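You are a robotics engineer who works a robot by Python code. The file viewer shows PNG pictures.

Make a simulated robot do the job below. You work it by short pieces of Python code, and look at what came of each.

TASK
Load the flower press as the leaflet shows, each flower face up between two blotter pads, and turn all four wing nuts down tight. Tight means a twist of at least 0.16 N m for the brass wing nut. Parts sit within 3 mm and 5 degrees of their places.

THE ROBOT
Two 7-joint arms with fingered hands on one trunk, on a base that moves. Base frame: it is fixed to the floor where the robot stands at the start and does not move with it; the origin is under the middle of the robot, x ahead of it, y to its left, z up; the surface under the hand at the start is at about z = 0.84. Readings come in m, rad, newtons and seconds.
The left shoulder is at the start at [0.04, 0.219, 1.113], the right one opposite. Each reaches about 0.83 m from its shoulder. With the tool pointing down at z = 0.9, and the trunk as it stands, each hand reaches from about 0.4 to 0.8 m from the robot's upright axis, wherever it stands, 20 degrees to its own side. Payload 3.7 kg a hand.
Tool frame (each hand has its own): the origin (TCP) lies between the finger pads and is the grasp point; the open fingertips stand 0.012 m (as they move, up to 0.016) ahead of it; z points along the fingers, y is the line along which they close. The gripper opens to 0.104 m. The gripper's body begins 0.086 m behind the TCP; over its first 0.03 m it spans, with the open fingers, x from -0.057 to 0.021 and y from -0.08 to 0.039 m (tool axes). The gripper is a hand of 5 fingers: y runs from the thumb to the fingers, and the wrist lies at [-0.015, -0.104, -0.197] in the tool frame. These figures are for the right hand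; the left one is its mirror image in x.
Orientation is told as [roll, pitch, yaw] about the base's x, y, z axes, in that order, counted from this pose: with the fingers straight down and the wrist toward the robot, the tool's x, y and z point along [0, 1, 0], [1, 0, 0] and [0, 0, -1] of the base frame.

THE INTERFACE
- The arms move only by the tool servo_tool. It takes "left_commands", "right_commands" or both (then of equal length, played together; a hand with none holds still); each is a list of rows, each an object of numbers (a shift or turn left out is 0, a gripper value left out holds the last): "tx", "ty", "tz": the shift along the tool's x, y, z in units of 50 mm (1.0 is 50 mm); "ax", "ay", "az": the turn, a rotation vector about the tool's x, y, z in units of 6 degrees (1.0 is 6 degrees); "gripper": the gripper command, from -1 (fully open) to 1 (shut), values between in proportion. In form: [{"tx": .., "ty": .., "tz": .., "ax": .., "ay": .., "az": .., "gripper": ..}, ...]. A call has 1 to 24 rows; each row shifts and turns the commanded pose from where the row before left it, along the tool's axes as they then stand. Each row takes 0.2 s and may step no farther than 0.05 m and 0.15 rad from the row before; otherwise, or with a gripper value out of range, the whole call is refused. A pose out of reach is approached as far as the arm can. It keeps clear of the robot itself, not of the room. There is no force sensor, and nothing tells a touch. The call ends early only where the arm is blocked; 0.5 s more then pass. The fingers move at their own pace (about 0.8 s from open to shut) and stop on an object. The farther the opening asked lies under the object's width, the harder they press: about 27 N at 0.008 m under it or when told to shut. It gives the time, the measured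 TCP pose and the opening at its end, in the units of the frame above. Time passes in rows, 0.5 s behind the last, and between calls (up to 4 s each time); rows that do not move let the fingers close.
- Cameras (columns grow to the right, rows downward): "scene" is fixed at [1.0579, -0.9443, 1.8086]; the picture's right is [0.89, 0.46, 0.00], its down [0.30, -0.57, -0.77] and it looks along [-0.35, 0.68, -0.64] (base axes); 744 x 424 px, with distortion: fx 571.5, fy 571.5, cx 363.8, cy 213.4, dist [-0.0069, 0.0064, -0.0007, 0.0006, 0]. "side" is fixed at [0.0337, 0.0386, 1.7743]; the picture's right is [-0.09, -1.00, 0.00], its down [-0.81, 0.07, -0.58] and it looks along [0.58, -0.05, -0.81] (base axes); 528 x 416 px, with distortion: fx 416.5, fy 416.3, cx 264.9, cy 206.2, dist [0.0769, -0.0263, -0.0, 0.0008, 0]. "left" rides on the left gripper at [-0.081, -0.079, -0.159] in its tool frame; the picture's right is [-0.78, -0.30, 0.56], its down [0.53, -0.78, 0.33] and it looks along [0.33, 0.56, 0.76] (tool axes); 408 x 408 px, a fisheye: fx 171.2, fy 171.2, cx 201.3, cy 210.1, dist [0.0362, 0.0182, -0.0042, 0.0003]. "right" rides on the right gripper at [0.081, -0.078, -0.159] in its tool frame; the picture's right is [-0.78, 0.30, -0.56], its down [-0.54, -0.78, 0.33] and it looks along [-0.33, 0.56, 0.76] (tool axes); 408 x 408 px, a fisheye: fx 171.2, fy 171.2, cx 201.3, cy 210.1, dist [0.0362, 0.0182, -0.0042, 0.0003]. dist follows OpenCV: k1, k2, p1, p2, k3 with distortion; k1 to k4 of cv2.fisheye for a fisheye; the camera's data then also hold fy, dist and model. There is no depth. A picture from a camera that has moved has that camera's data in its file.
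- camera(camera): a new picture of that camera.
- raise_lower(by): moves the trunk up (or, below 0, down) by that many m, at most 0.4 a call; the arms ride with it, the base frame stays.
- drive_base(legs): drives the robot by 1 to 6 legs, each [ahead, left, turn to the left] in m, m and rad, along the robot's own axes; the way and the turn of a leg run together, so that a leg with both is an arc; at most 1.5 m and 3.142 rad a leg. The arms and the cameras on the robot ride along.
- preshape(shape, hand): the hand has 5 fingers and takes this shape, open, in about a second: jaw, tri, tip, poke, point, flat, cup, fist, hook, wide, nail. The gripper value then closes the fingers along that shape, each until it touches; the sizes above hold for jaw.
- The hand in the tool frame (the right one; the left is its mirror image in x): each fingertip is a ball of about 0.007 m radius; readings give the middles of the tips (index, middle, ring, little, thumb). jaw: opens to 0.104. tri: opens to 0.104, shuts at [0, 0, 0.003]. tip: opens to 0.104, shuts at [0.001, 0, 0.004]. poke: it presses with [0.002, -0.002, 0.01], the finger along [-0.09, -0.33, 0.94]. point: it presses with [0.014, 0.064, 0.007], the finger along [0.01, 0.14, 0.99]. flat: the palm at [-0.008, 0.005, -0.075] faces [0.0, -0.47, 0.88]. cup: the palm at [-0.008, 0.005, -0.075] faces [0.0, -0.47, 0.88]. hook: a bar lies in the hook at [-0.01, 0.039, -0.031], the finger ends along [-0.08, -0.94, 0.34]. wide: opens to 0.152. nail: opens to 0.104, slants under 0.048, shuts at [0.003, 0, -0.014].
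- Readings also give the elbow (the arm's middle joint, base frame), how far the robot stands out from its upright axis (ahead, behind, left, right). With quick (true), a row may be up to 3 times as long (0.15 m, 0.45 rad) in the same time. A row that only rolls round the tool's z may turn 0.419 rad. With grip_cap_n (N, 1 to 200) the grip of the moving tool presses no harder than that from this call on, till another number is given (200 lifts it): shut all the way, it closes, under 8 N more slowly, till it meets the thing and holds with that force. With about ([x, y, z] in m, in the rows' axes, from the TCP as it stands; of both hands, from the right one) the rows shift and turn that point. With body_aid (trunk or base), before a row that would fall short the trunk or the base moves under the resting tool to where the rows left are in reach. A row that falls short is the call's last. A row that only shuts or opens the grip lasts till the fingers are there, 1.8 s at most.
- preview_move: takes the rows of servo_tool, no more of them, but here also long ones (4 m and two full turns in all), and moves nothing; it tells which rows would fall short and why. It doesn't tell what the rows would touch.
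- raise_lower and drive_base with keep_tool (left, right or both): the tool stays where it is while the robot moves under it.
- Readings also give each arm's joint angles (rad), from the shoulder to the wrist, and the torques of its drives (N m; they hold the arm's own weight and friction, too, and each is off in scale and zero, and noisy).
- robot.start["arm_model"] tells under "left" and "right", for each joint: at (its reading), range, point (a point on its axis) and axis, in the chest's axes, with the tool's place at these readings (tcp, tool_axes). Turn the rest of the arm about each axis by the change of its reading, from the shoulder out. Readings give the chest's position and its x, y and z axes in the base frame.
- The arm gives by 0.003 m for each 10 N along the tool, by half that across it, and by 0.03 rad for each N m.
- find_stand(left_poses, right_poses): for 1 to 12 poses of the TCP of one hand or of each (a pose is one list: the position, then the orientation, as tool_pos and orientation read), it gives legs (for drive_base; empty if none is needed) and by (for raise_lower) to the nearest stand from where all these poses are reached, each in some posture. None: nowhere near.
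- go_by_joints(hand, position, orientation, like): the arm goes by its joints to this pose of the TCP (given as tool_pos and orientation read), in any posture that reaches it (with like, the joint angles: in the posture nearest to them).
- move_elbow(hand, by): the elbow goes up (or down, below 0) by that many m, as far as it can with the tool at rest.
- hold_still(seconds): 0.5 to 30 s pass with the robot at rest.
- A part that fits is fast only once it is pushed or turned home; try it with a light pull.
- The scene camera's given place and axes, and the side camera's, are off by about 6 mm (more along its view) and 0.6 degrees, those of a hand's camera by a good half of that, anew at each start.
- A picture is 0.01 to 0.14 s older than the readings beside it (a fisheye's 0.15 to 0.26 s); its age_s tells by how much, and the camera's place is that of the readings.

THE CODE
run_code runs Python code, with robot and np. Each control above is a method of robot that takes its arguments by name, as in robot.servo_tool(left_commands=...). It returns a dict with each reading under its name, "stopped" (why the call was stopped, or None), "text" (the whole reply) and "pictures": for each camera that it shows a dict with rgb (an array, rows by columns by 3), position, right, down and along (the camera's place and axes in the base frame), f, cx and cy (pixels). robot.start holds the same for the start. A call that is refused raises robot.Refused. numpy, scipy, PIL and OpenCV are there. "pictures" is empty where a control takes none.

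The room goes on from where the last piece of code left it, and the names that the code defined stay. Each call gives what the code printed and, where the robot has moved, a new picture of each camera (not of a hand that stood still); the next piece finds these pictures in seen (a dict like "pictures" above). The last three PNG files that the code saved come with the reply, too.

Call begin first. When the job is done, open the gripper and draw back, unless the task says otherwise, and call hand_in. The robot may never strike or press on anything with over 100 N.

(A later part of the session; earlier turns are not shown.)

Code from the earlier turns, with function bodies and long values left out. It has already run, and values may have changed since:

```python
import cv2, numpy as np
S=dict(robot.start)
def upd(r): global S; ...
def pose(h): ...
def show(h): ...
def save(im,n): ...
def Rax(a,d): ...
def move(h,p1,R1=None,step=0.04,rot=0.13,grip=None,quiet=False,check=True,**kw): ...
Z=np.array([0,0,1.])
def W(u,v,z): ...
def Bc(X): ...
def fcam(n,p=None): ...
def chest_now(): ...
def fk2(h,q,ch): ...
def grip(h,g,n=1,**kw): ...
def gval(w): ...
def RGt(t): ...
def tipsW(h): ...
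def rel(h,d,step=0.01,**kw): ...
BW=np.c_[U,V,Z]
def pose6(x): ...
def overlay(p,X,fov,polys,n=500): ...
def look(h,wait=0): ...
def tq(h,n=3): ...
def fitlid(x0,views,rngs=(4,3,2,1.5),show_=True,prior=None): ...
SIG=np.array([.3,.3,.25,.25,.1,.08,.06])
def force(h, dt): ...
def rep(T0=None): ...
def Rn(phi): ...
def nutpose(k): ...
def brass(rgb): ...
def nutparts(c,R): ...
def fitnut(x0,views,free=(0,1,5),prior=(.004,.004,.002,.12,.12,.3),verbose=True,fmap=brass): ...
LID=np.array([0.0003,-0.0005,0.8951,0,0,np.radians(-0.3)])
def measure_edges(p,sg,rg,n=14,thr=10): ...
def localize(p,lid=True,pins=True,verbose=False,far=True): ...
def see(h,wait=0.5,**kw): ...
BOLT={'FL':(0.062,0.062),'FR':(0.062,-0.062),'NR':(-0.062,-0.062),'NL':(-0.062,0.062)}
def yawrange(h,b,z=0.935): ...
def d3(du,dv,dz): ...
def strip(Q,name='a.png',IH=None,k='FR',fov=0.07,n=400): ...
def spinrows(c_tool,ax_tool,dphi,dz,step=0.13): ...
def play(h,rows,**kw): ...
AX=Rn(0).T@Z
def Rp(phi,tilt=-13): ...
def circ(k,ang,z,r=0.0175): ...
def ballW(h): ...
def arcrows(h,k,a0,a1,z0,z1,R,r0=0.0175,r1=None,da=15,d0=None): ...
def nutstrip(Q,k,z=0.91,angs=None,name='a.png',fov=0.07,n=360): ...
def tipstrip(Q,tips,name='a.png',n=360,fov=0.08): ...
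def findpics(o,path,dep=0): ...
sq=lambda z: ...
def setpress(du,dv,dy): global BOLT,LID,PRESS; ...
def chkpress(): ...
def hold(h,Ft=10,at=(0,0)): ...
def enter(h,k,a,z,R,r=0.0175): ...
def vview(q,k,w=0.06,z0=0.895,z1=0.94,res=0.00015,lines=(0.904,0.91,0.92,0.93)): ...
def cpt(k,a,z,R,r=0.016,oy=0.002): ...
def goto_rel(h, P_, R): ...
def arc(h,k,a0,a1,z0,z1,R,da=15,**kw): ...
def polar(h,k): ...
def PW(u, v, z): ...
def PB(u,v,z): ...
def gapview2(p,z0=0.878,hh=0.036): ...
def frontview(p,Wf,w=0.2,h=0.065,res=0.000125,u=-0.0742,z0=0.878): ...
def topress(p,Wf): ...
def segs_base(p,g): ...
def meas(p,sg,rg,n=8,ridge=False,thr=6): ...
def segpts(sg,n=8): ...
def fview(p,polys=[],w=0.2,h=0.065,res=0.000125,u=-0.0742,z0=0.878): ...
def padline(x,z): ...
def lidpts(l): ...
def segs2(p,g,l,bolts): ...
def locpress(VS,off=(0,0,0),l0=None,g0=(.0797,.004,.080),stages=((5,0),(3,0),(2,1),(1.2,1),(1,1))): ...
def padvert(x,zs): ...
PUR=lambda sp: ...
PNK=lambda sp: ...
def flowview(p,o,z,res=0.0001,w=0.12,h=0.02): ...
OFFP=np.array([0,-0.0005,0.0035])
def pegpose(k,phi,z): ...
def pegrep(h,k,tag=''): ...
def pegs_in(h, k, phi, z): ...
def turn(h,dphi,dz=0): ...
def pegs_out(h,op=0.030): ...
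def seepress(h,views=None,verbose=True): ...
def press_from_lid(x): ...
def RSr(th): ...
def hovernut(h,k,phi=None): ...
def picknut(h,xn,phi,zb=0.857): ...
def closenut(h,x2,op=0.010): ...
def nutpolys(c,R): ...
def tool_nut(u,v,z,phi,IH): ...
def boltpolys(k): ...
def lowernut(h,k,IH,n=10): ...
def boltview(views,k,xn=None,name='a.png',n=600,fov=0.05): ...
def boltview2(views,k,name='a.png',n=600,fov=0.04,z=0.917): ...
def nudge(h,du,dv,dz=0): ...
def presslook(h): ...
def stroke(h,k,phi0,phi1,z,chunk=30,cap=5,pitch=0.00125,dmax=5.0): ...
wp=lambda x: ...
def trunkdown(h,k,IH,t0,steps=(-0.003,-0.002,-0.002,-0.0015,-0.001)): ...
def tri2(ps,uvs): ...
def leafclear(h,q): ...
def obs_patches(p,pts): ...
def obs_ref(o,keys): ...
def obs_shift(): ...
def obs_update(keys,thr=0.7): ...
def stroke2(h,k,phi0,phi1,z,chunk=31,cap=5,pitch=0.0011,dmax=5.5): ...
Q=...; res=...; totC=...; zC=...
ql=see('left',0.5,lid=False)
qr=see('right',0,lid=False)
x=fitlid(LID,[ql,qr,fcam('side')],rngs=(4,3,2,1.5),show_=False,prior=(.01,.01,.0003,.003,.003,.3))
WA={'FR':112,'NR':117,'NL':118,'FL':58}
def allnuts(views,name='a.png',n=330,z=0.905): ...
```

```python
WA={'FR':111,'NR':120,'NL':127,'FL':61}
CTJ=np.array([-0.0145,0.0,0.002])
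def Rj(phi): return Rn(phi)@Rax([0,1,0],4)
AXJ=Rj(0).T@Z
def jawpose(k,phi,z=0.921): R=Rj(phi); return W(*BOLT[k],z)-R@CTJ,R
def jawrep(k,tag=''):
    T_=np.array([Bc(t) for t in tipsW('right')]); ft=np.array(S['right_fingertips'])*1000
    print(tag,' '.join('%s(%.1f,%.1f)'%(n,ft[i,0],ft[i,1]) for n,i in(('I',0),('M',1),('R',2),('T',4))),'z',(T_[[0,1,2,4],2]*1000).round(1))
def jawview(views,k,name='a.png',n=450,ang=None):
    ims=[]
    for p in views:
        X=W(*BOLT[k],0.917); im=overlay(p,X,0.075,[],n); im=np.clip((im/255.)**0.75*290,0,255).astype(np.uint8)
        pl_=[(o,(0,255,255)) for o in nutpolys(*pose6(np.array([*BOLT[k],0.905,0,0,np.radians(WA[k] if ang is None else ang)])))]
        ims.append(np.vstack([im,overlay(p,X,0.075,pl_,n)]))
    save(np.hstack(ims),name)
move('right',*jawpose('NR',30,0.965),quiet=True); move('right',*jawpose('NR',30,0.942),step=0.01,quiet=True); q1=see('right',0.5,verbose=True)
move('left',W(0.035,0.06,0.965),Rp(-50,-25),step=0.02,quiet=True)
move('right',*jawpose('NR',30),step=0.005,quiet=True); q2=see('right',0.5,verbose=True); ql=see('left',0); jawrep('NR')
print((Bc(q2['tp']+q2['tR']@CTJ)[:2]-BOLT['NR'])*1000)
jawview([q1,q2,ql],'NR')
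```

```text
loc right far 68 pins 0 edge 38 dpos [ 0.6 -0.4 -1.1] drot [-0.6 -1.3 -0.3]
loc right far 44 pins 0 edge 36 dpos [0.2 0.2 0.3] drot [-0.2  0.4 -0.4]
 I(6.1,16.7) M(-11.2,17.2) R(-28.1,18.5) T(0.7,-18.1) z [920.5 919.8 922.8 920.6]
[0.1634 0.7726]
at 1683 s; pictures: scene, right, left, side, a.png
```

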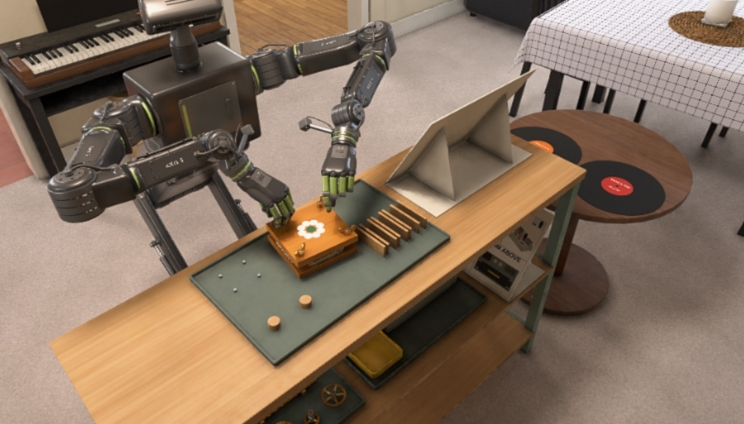

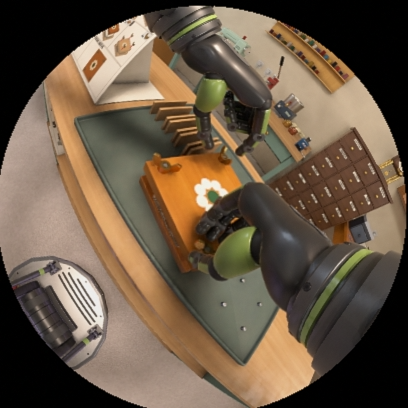

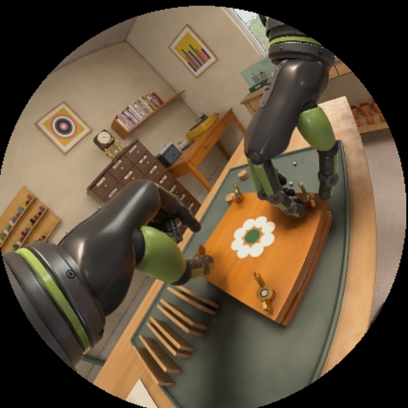

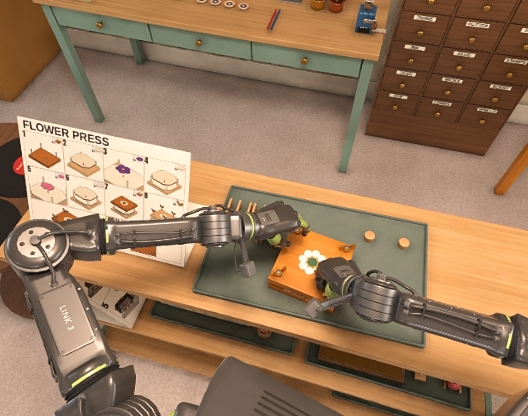

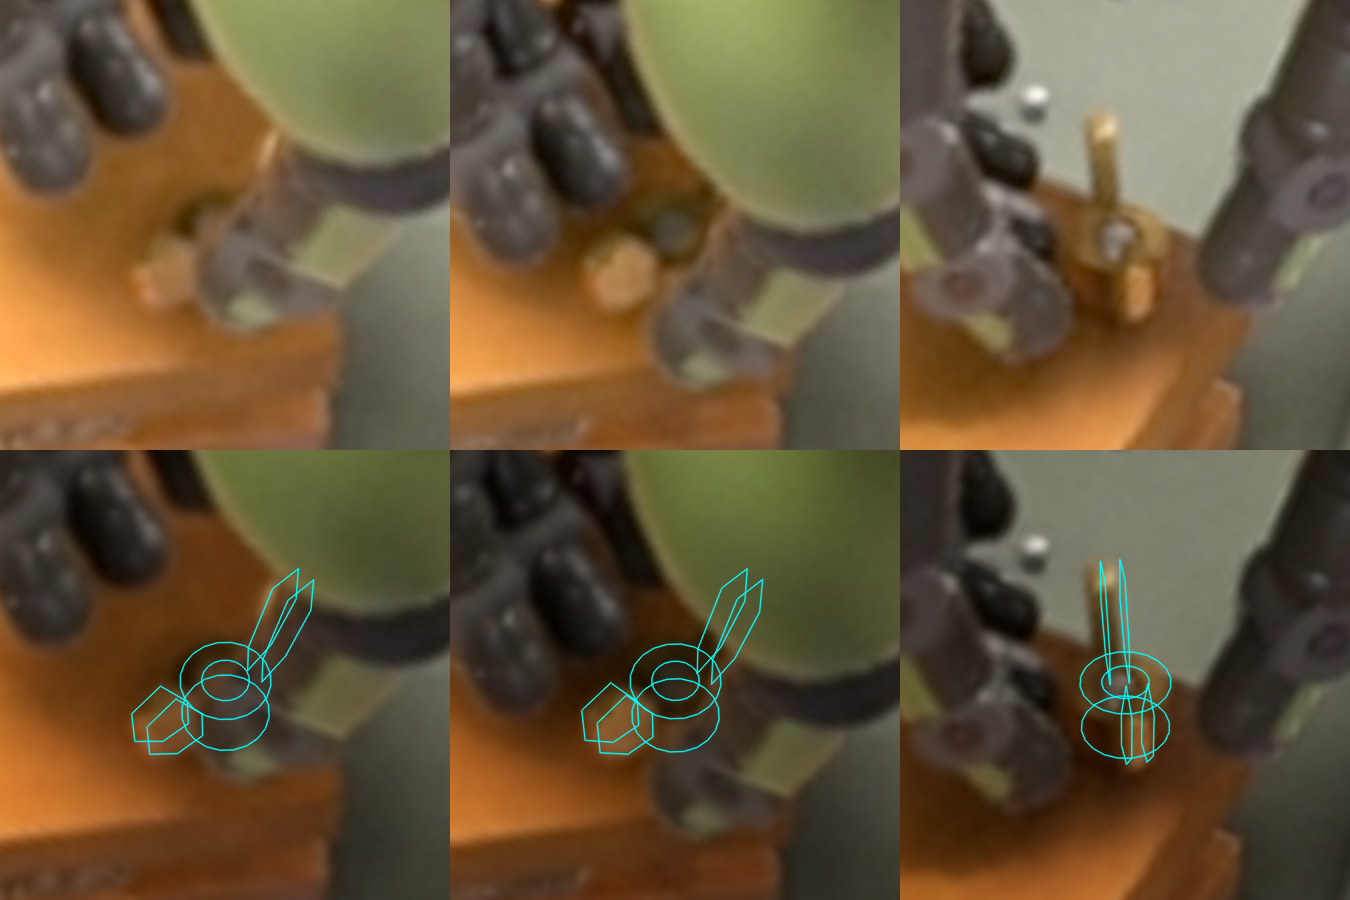

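```python
move('left',W(0.06,0.2,0.975),Rp(-50,-15),quiet=True); upd(robot.hold_still(seconds=0.5))
obs_ref('left',['NL','FL'])
def wrench(h,dt,X,free=(0,1,2,3,4,5)):
    # what the hand puts on the world, about point X, bench axes
    p,R,pts,axs=fk2(h,S[h+'_joint angles'],chest_now()); J=np.c_[np.cross(axs,X-pts)@BW,axs@BW][:,list(free)]
    A_=J/SIG[:,None]; w=np.linalg.lstsq(A_,dt/SIG,rcond=None)[0]; return w,np.sqrt(np.diag(np.linalg.inv(A_.T@A_)))
print(SIG)
T_=np.array([upd(robot.hold_still(seconds=0.5))['right_joint torques'] for i in range(8)]); print(T_.std(0)); t0=T_.mean(0)
print(wrench('right',0*t0,W(*BOLT['NR'],0.921))[1],wrench('right',0*t0,W(*BOLT['NR'],0.921),(0,1,2,5))[1])
grip('right',gval(0.011),4,grip_cap_n=20); jawrep('NR','closed'); print(obs_shift().round(1).tolist(),wrench('right',tq('right',3)-t0,W(*BOLT['NR'],0.921))[0].round(2))
phi=30; Q=[see('right',0)]
for i in range(5):
    play('right',spinrows(CTJ,AXJ,-5,0)); phi-=5; upd(robot.hold_still(seconds=0.5)); s=obs_shift(); Q.append(see('right',0)); jawrep('NR','%d %s t7 %.2f'%(phi,s.round(1).tolist(),S['right_joint torques'][6]))
    if np.abs(s).max()>1.2: break
jawview(Q[-4:],'NR')
```

```text
[0.3  0.3  0.25 0.25 0.1  0.08 0.06]
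[0.1125 0.1591 0.0725 0.1603 0.0206 0.0132 0.0187]
[0.9279 1.1378 0.7772 0.2487 0.2464 0.1409] [0.5398 0.4493 0.6642 0.0684]
closed I(6.1,8.6) M(-10.8,11.0) R(-27.8,9.3) T(1.4,-8.6) z [922.2 920.5 921.3 921.8]
[[0.0, 0.3], [-0.1, 0.1]] [ 0.33  0.96 -0.26 -0.24  0.09 -0.13]
25 [[-0.0, -0.4], [0.0, -0.5]] t7 0.08 I(5.9,12.4) M(-11.3,10.8) R(-28.1,9.9) T(0.0,-12.7) z [921.6 919.9 923.8 922.1]
20 [[-0.1, -0.4], [-0.2, -0.4]] t7 0.04 I(5.9,12.4) M(-10.7,12.5) R(-27.9,10.8) T(0.4,-12.8) z [920.8 919.7 921.4 921. ]
15 [[-0.1, -0.4], [-0.1, -0.5]] t7 0.09 I(5.9,12.4) M(-10.7,12.5) R(-28.0,11.6) T(0.4,-12.8) z [920.8 919.7 921.8 921. ]
10 [[-0.1, -0.5], [0.1, -0.5]] t7 0.06 I(5.9,12.4) M(-10.2,10.7) R(-27.4,12.2) T(-1.2,-14.1) z [921.2 920.1 921.8 920.4]
5 [[-0.1, -0.5], [-0.1, -0.8]] t7 0.14 I(5.9,12.4) M(-11.0,11.5) R(-26.8,13.8) T(-3.1,-14.7) z [921.9 921.1 923.  920.3]
at 1697 s; pictures: scene, right, left, side, a.png
```

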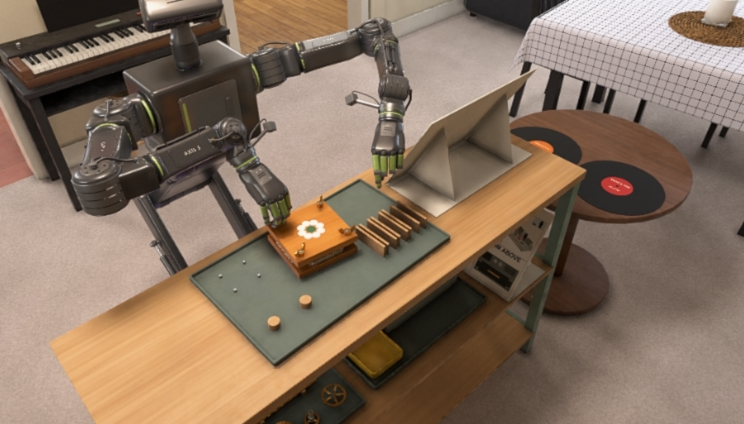

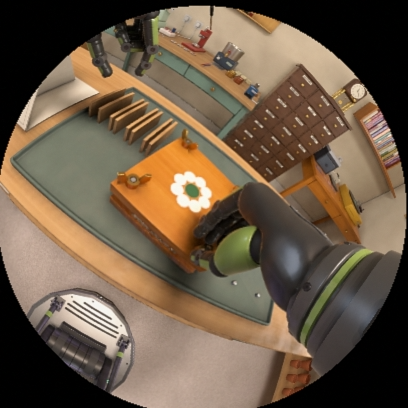

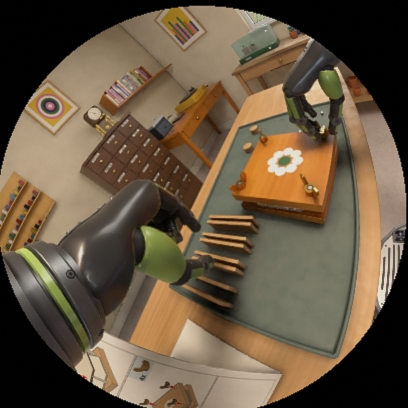

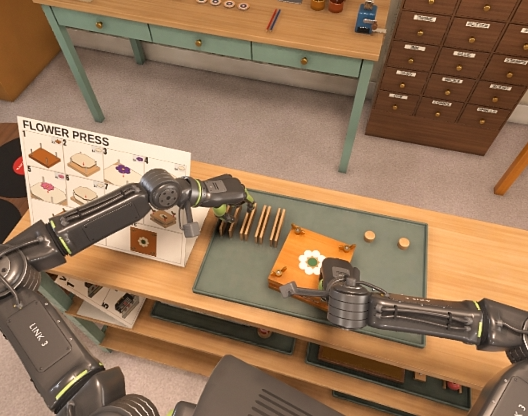

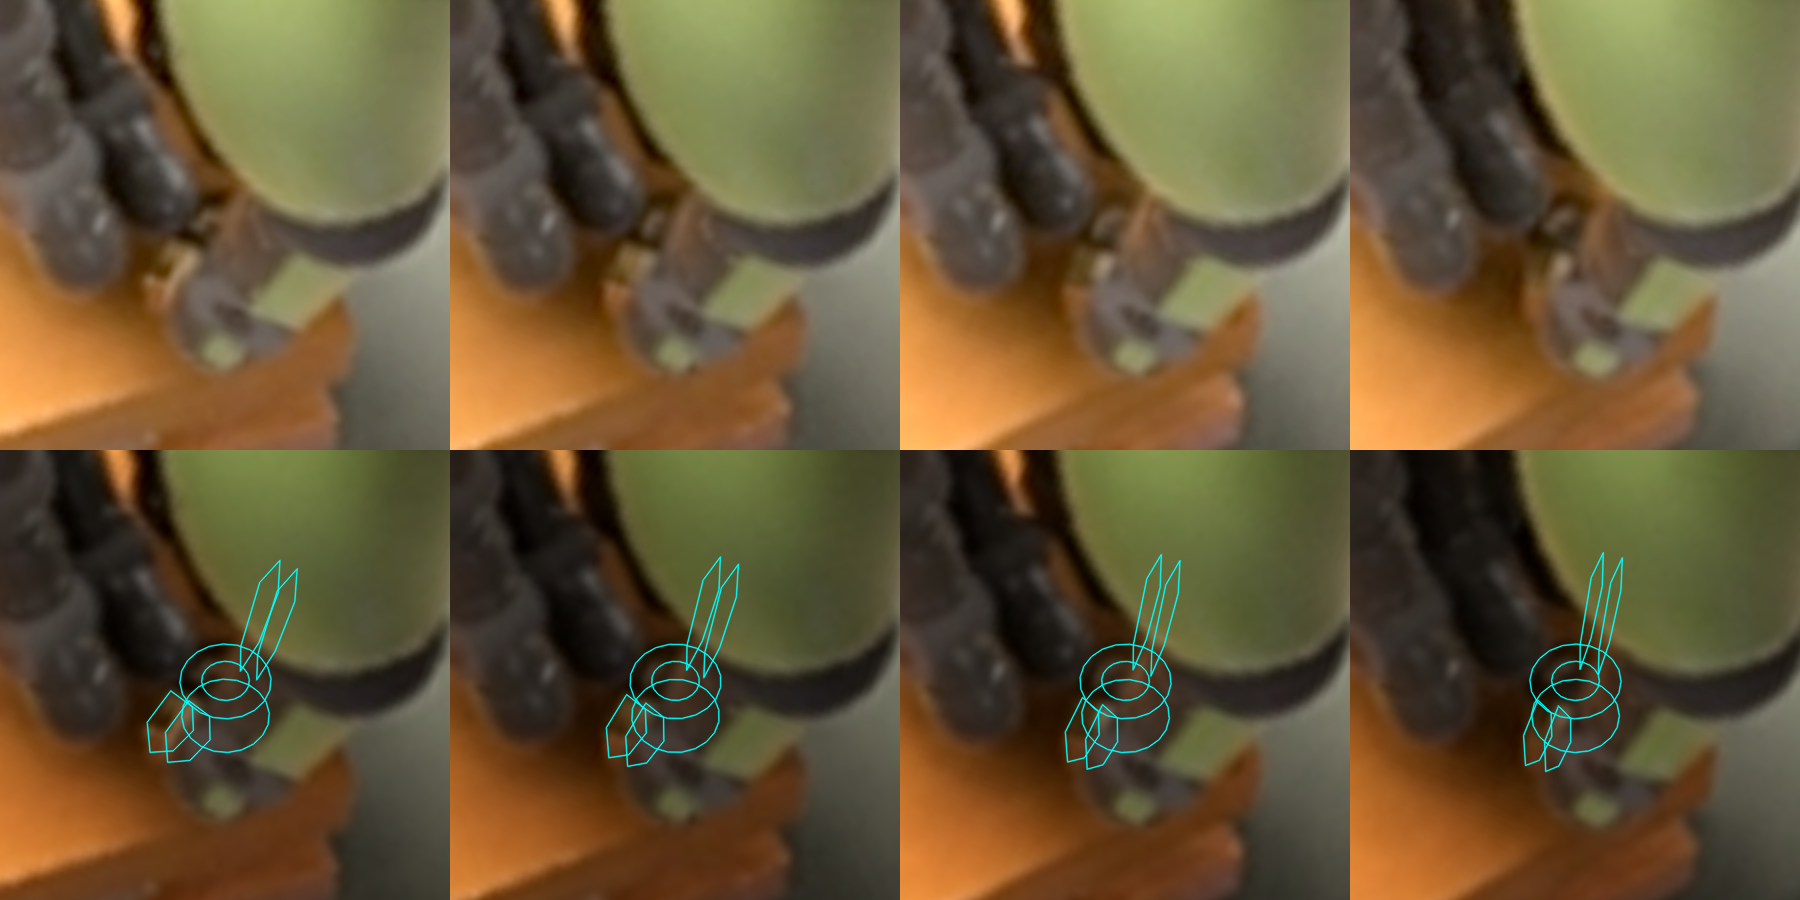

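```python
import inspect
show('right'); show('left'); jawrep('NR')
print(S['right_opening'] if 'right_opening' in S else [k for k in S])
pr=look('right',0); pl=look('left',0); ps=look('scene',0) if False else None
jawview([pr,pl],'NR')
print(obs_shift())
print(SIG)
```

```text
right pos [ 0.3942 -0.1222  0.925 ] ori [ 0.0686 -0.0234 -0.2563] open 0.0076 q [1.719, 0.536, -1.6, 2.222, 1.026, -1.494, 1.649] t 1697.3
left pos [0.5752 0.0494 0.9765] ori [ 0.006 -0.269 -1.227] open 0.0306 q [1.97, 1.065, -1.916, 1.785, 2.002, -0.649, -0.323] t 1697.3
 I(5.9,12.4) M(-11.0,11.5) R(-26.8,13.8) T(-3.1,-14.7) z [921.9 921.1 923.  920.3]
0.0076
[[-0.1341 -0.5508]
 [-0.1524 -0.7449]]
[0.3  0.3  0.25 0.25 0.1  0.08 0.06]
at 1697 s; pictures: a.png
```

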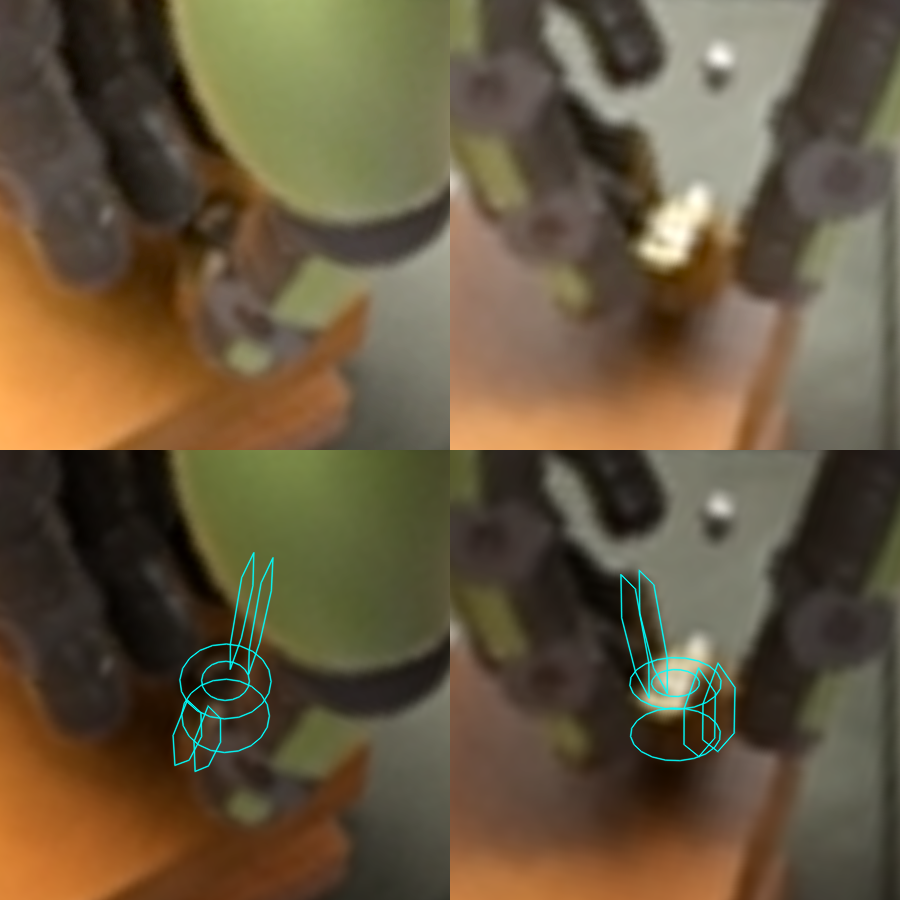

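```python
tA=tq('right',4); print(tA.round(2))
for w in (0.008,0.005):
    grip('right',gval(w),2,grip_cap_n=20); t=tq('right',3); jawrep('NR',str(w)); print(S['right_opening'],(t-tA).round(2),t[6].round(2),obs_shift().round(1).ravel())
pr=look('right',0); pl=look('left',0); jawview([pr,pl],'NR')
```

```text
[11.55  0.39  5.04  0.07 -0.03 -0.8   0.08]
0.008 I(5.9,12.4) M(-11.0,11.5) R(-26.8,14.9) T(-2.8,-16.1) z [921.4 920.7 921.2 920.8]
0.0089 [-0.08 -0.27  0.3   0.03 -0.1   0.3  -0.02] 0.06 [-0.2 -0.5 -0.1 -0.7]
0.005 I(5.7,4.5) M(-11.2,11.7) R(-28.4,15.1) T(-1.7,-12.9) z [922.3 919.6 921.7 921.2]
0.0075 [ 0.88  0.41  0.83 -1.18 -0.71  0.13  0.13] 0.2 [-0.  -0.4 -0.1 -0.5]
at 1704 s; pictures: scene, side, a.png
```

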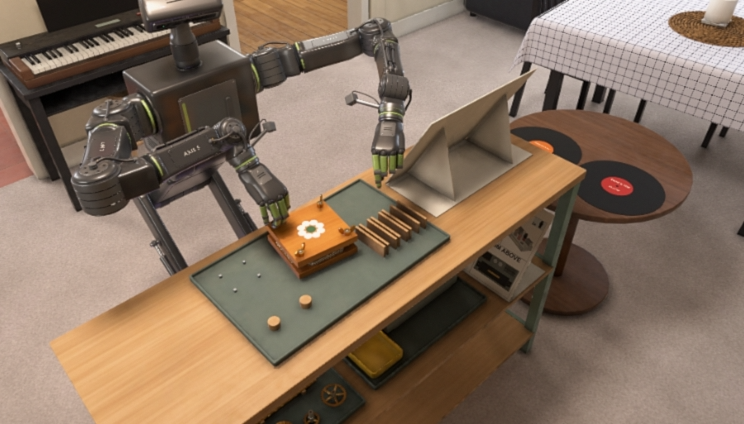

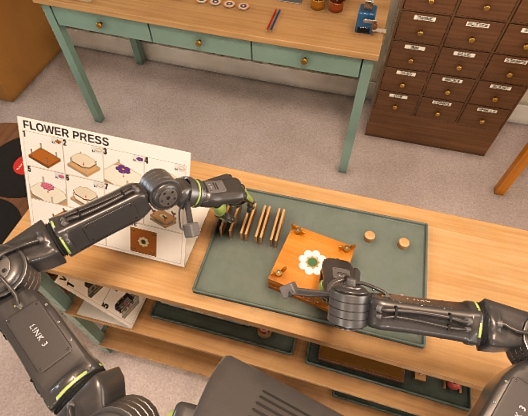

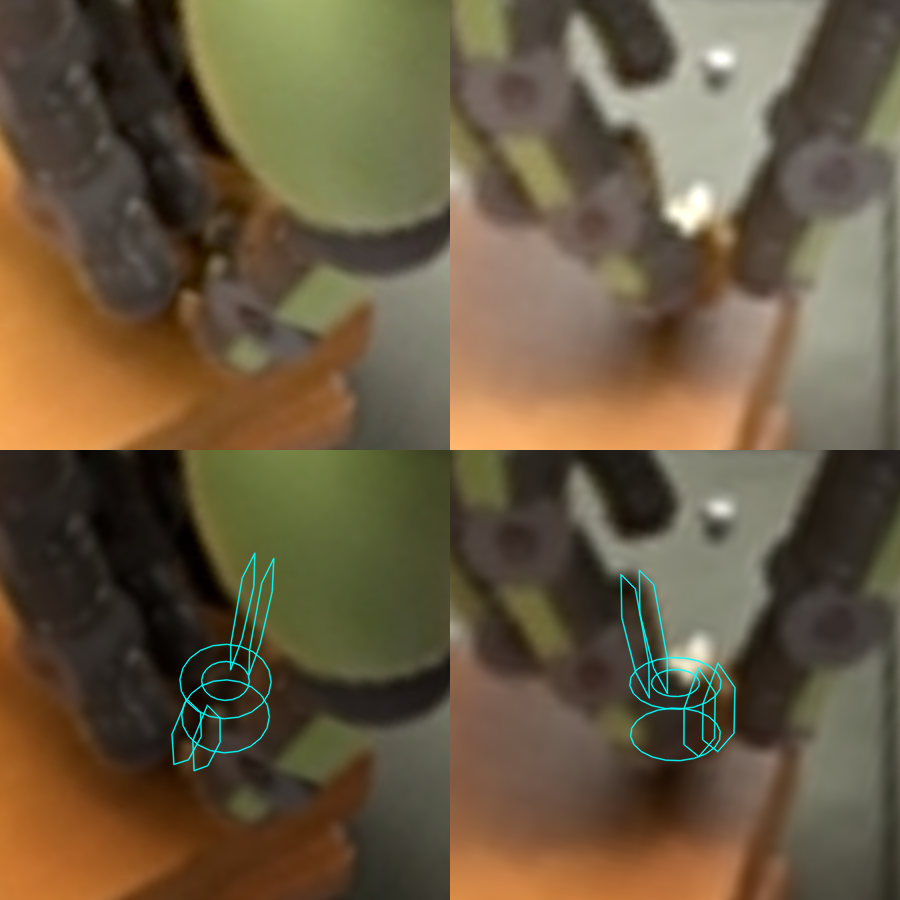

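```python
def wingrel():
    ft=np.array(S['right_fingertips'])*1000; d=ft[4,:2]-ft[2,:2]; A_=np.linalg.norm(d)
    return np.degrees(np.arctan2(-d[1],d[0])-np.arcsin(17/A_)), np.sqrt(A_**2-17**2)
def handyaw():
    p,R=pose('right'); y=BW.T@R[:,1]; return np.degrees(np.arctan2(y[1],y[0]))
print(wingrel(),handyaw())
for w in (0.001,):
    grip('right',gval(w),2,grip_cap_n=20); t=tq('right',4); jawrep('NR',str(w)); print(S['right_opening'],(t-tA).round(2),t[6].round(2),obs_shift().round(1).ravel(),wingrel(),handyaw())
pr=look('right',0); pl=look('left',0); jawview([pr,pl],'NR')
```

```text
(np.float64(20.296221973647132), np.float64(34.75471191076111)) 5.477323802287476
0.001 I(6.1,0.1) M(-11.2,11.7) R(-27.4,15.2) T(-1.9,-12.4) z [923.5 919.8 921.8 921.3]
0.0051 [ 0.58  0.37  0.71 -1.35 -0.73  0.28  0.21] 0.29 [ 0.1 -0.4 -0.1 -0.6] (np.float64(20.366486662140154), np.float64(33.5113413637831)) 5.689576224164006
at 1707 s; pictures: scene, side, a.png
```

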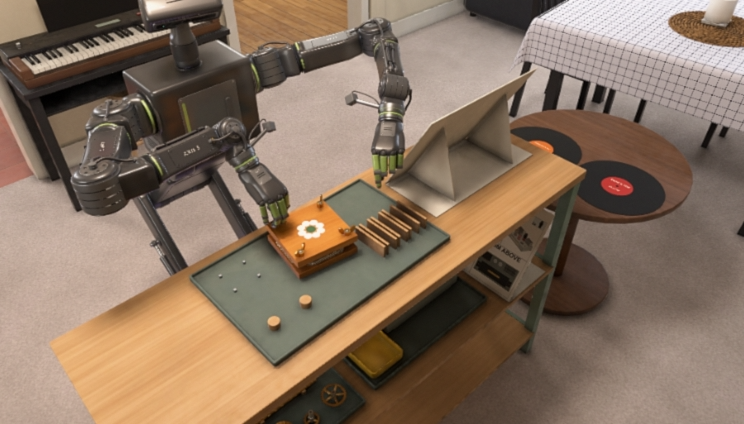

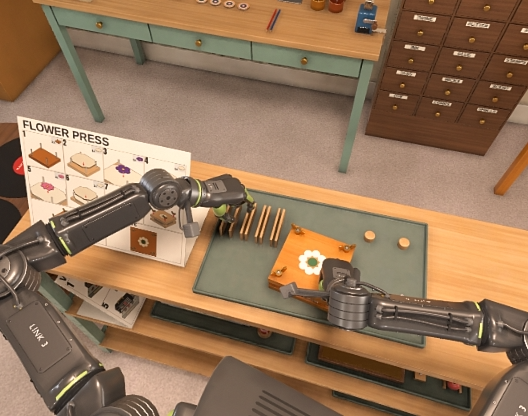

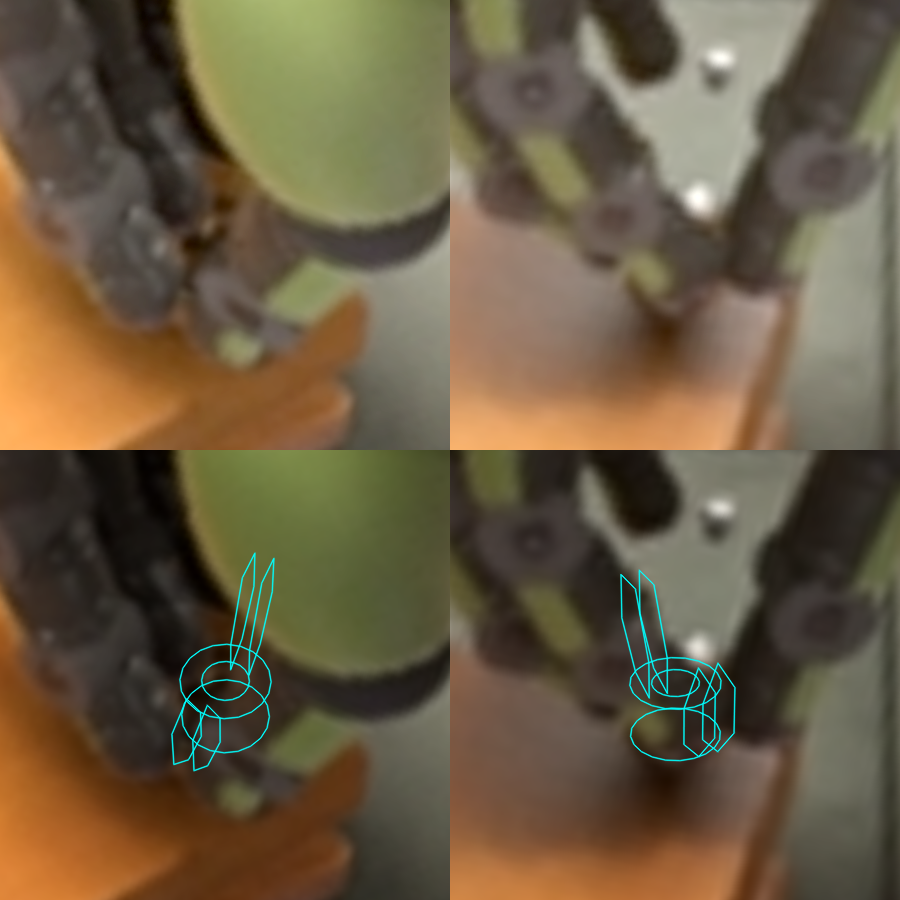

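```python
X=W(*BOLT['NR'],0.921)
tB=tq('right',8)
print((tB-tA).round(2))
for fr in ((0,1,2,5),(0,1,2,3,4,5)):
    w,s=wrench('right',tB-tA,X,free=fr); print(w.round(2),s.round(2))
p,R,pts,axs=fk2('right',S['right_joint angles'],chest_now())
print((np.c_[np.cross(axs,X-pts)@BW,axs@BW]).round(3))
```

```text
[ 0.5  -0.34  0.69 -1.18 -0.71  0.49  0.26]
[ 3.61  3.39 -0.43 -0.21] [0.58 0.38 0.66 0.07]
[ 3.85  3.4  -0.27 -0.01  0.09 -0.19] [0.86 1.19 0.79 0.25 0.23 0.15]
[[ 0.165  0.002  0.378  0.005 -1.     0.002]
 [ 0.171 -0.348  0.026  0.148 -0.002 -0.989]
 [ 0.062  0.19   0.339  0.852 -0.508  0.128]
 [-0.32   0.068 -0.045 -0.132  0.029  0.991]
 [-0.195 -0.027 -0.112 -0.113  0.993 -0.044]
 [-0.038  0.221  0.006  0.773  0.116  0.624]
 [-0.003  0.035  0.002  0.614  0.111 -0.781]]
at 1711 s; pictures: scene, side
```

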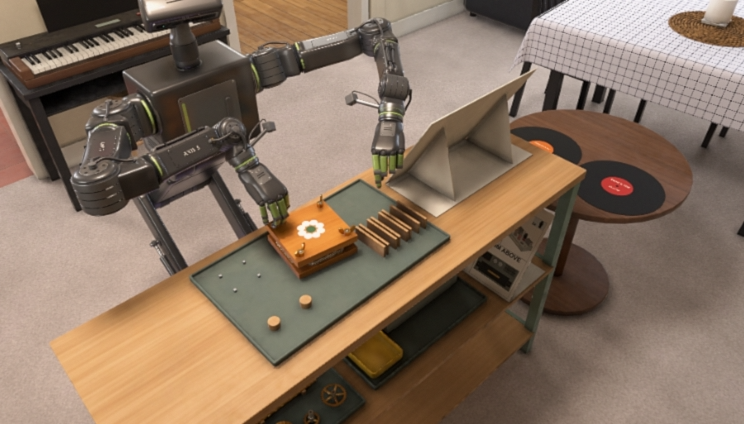

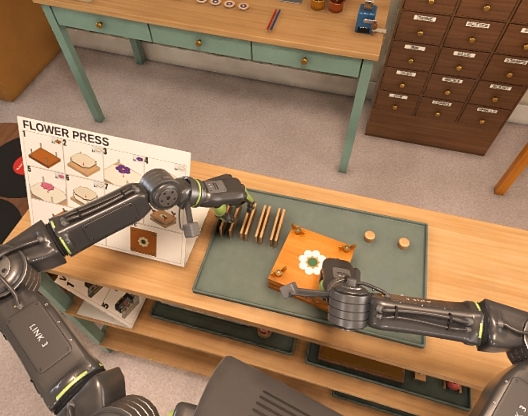

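```python
def jstep(k,dphi,base=None,n=4):
    global phi
    play('right',spinrows(CTJ,AXJ,dphi,0)); phi+=dphi
    t=tq('right',n); jawrep(k,'phi %.0f'%phi); a,l=wingrel()
    out='wing %.1f lever %.0f t7 %.2f obs %s'%(handyaw()+90+a,l,t[6],obs_shift().round(1).ravel())
    if base is not None:
        w,s=wrench('right',t-base,W(*BOLT[k],0.921),free=(0,1,2,5)); out+=' wrench %s'%w.round(2)
    print(out); return t
print('wing now',handyaw()+90+wingrel()[0])
tC=jstep('NR',-4,tA)
pr=look('right',0); pl=look('left',0); jawview([pr,pl],'NR')
```

```text
wing now 115.15900551398317
phi 1 I(6.1,0.1) M(-11.2,11.7) R(-27.4,15.2) T(-1.0,-12.2) z [924.2 920.5 922.5 921.9]
wing 110.9 lever 34 t7 0.23 obs [ 0.1 -0.4  0.  -0.5] wrench [ 2.72  1.01  0.2  -0.17]
at 1714 s; pictures: scene, right, side, a.png
```

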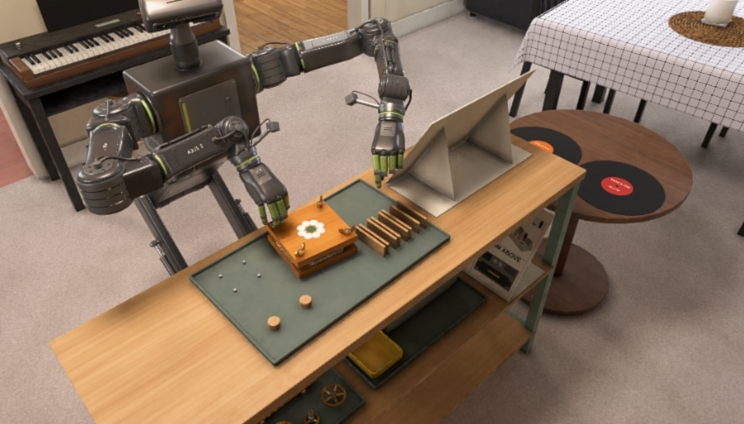

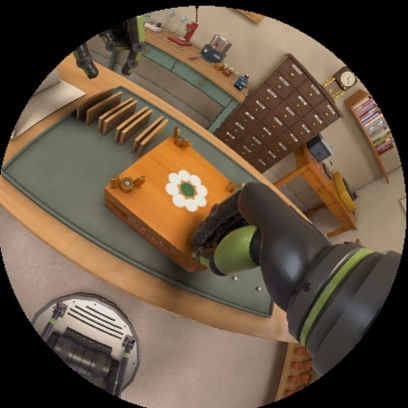

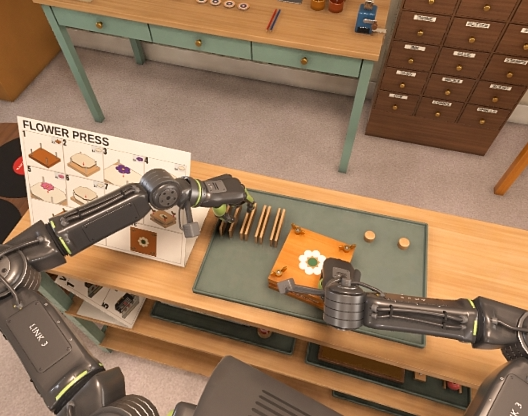

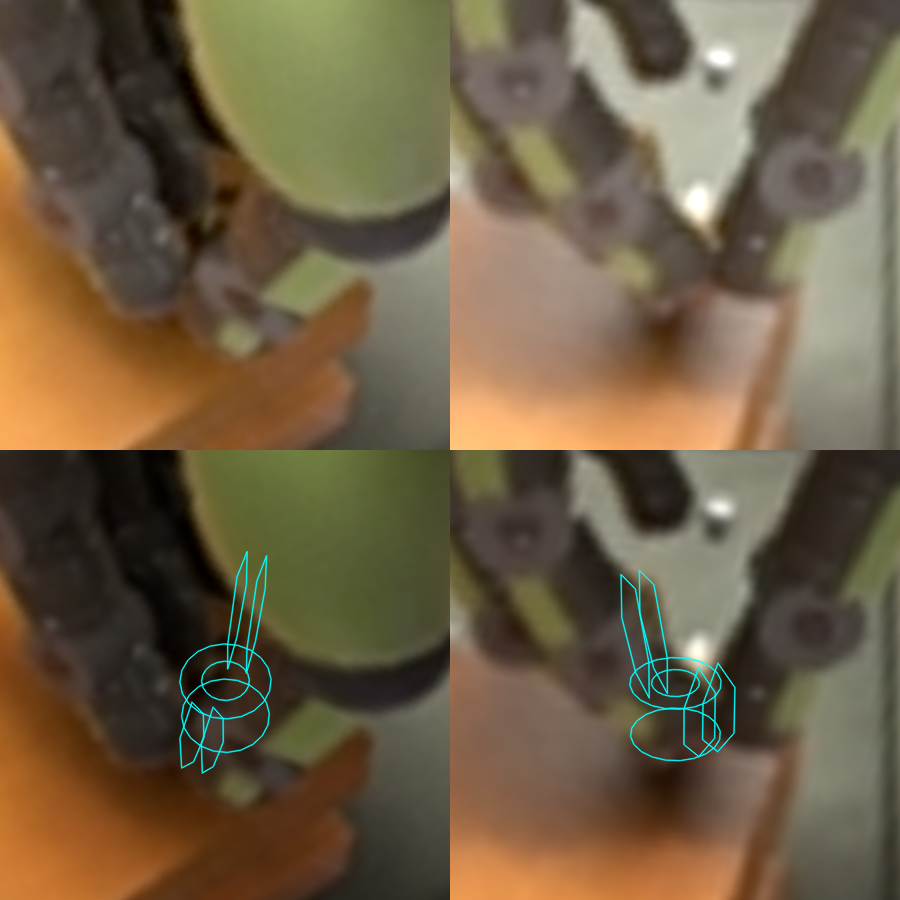

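```python
for i in range(3):
    tC=jstep('NR',-4,tA)
    if np.abs(obs_shift()).max()>1.5 or wingrel()[1]>37: break
pr=look('right',0); pl=look('left',0); jawview([pr,pl],'NR',ang=handyaw()+90+wingrel()[0])
```

```text
phi -3 I(5.7,-0.2) M(-10.5,11.1) R(-27.3,16.2) T(-1.8,-11.9) z [925.  920.2 923.2 921.3]
wing 109.0 lever 34 t7 0.42 obs [ 0.3 -0.4 -0.1 -0.6] wrench [ 4.77  3.46  0.74 -0.28]
phi -7 I(4.7,-0.3) M(-10.5,11.1) R(-26.3,16.6) T(-1.6,-12.9) z [924.7 920.9 922.6 923.2]
wing 107.6 lever 35 t7 0.47 obs [ 0.5 -0.3  0.3 -0.8] wrench [ 5.82  1.57  1.76 -0.42]
phi -11 I(5.4,-1.4) M(-10.7,11.7) R(-26.2,18.0) T(-1.0,-14.4) z [926.  921.5 922.9 922.7]
wing 108.0 lever 37 t7 0.59 obs [ 0.8 -0.1  0.5 -0.5] wrench [ 5.88  1.23  0.41 -0.57]
at 1722 s; pictures: scene, right, side, a.png
```

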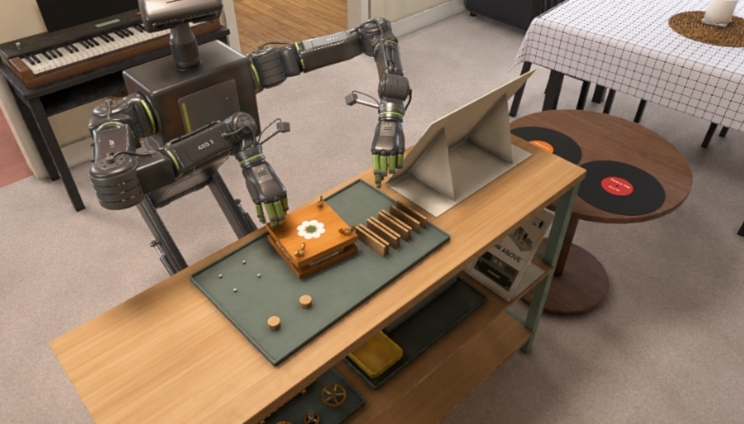

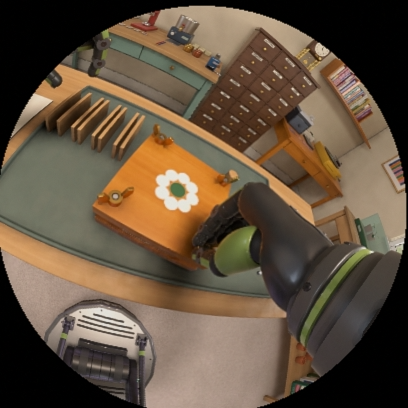

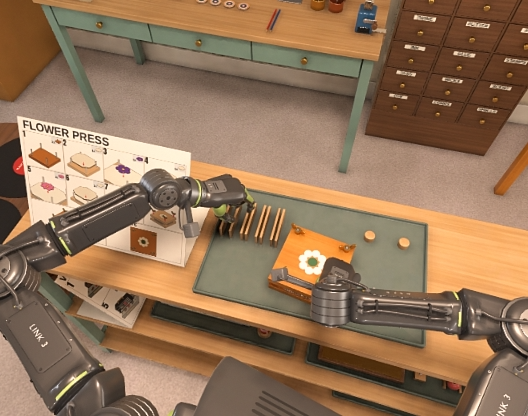

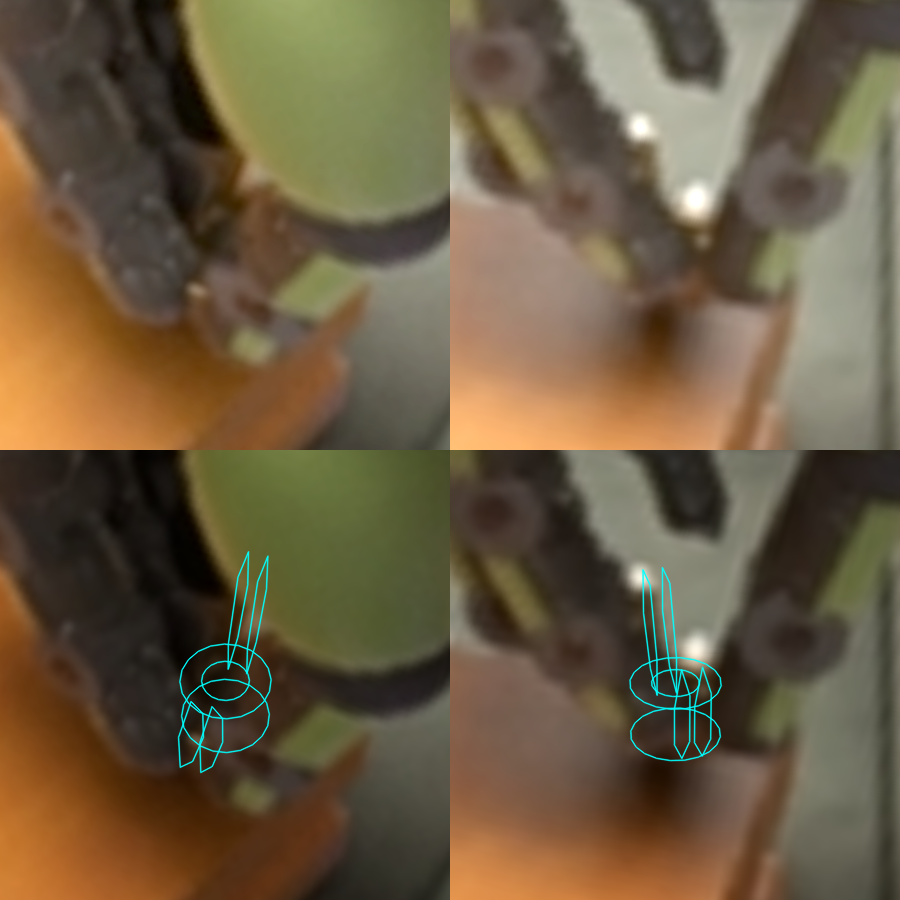

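```python
tL=tq('right',3)
grip('right',gval(0.032),2); t0_=tq('right',6); jawrep('NR','open')
X=W(*BOLT['NR'],0.921)
print((tL-t0_).round(2),t0_[6]); print(wrench('right',tL-t0_,X,free=(0,1,2,5))); print(obs_shift().round(1))
pr=look('right',0); pl=look('left',0); jawview([pr,pl],'NR',ang=108)
```

```text
open I(5.7,22.2) M(-10.6,22.3) R(-27.5,23.8) T(-0.7,-25.0) z [921.5 920.  922.6 921. ]
[-0.33  1.64 -0.96 -1.91 -0.51 -0.72  0.53] 0.09166666666666667
(array([ 4.4752, -1.0306, -2.7349, -0.6963]), array([0.5704, 0.3399, 0.6469, 0.069 ]))
[[ 0.8 -0.2]
 [ 0.5 -0.8]]
at 1728 s; pictures: scene, right, side, a.png
```

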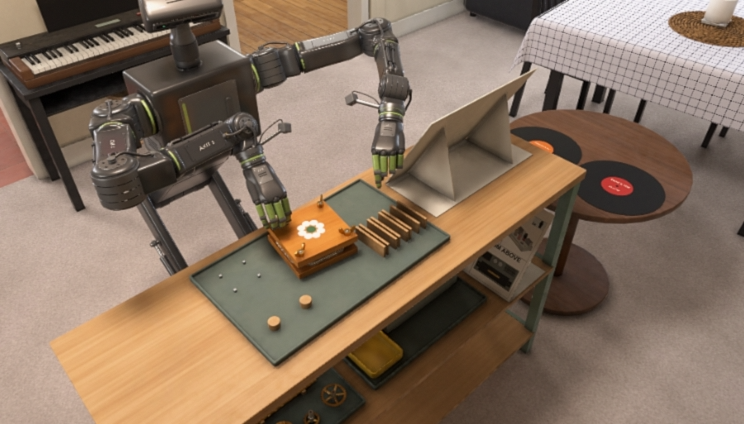

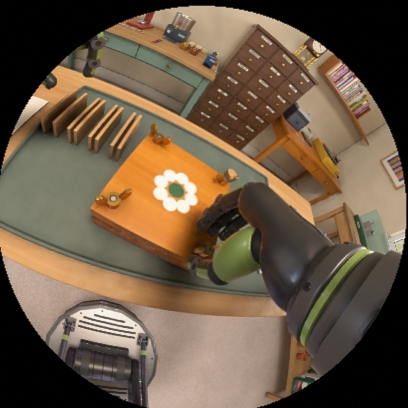

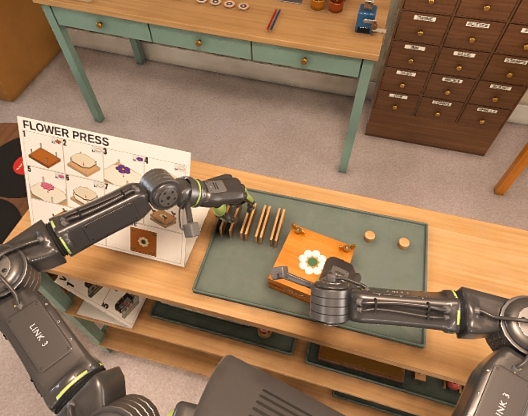

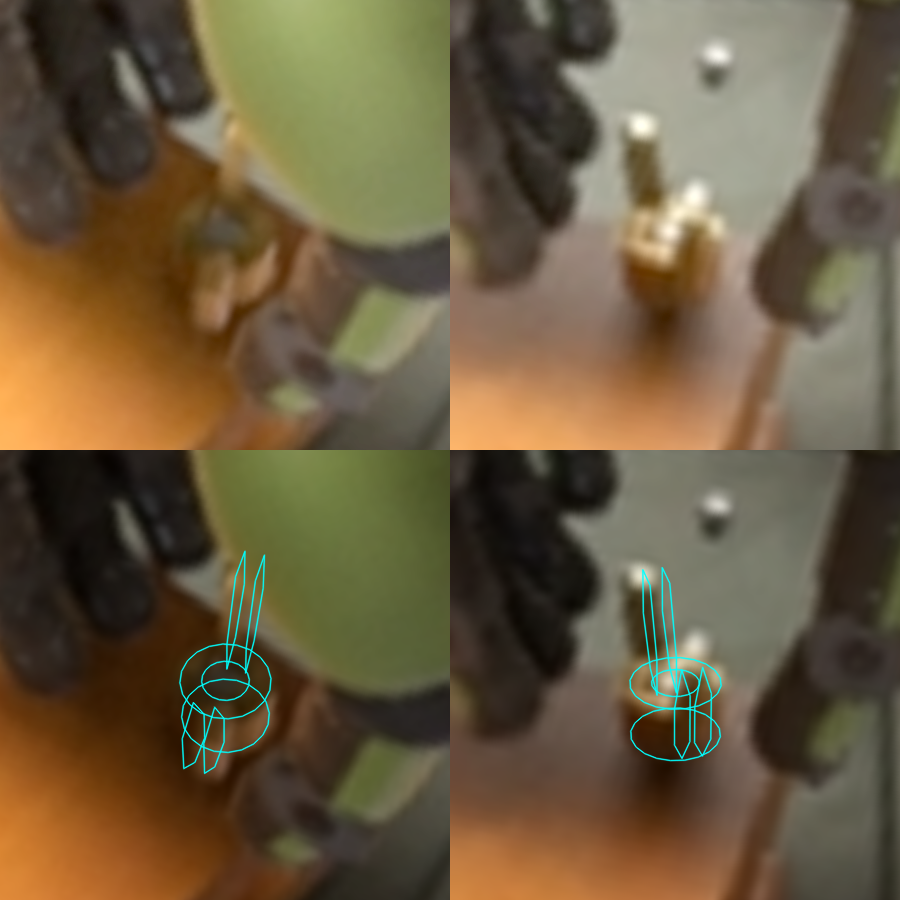

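```python
rel('right',d3(0,0,45),step=0.015)
move('left',W(0.06,0.2,1.12),Rp(-50,-15))
WA['NR']=110
phi=WA['NL']-90
p_,R_=jawpose('NL',phi,0.965); move('right',p_,R_)
grip('right',gval(0.020),2)
q=see('right',0.5)
jawview([q],'NL')
```

```text
left pos [0.5783 0.0503 1.1236] ori [ 0.005 -0.256 -1.228] open 0.0306 q [2.183, 0.955, -1.787, 1.567, 2.157, -0.983, -0.293] t 1729.9
right pos [ 0.4445 -0.0142  0.9686] ori [ 0.067 -0.028  0.285] open 0.0337 q [1.717, 0.3, -1.48, 1.897, 1.206, -1.234, 1.066] t 1731.8
at 1734 s; pictures: scene, right, left, side, a.png
```

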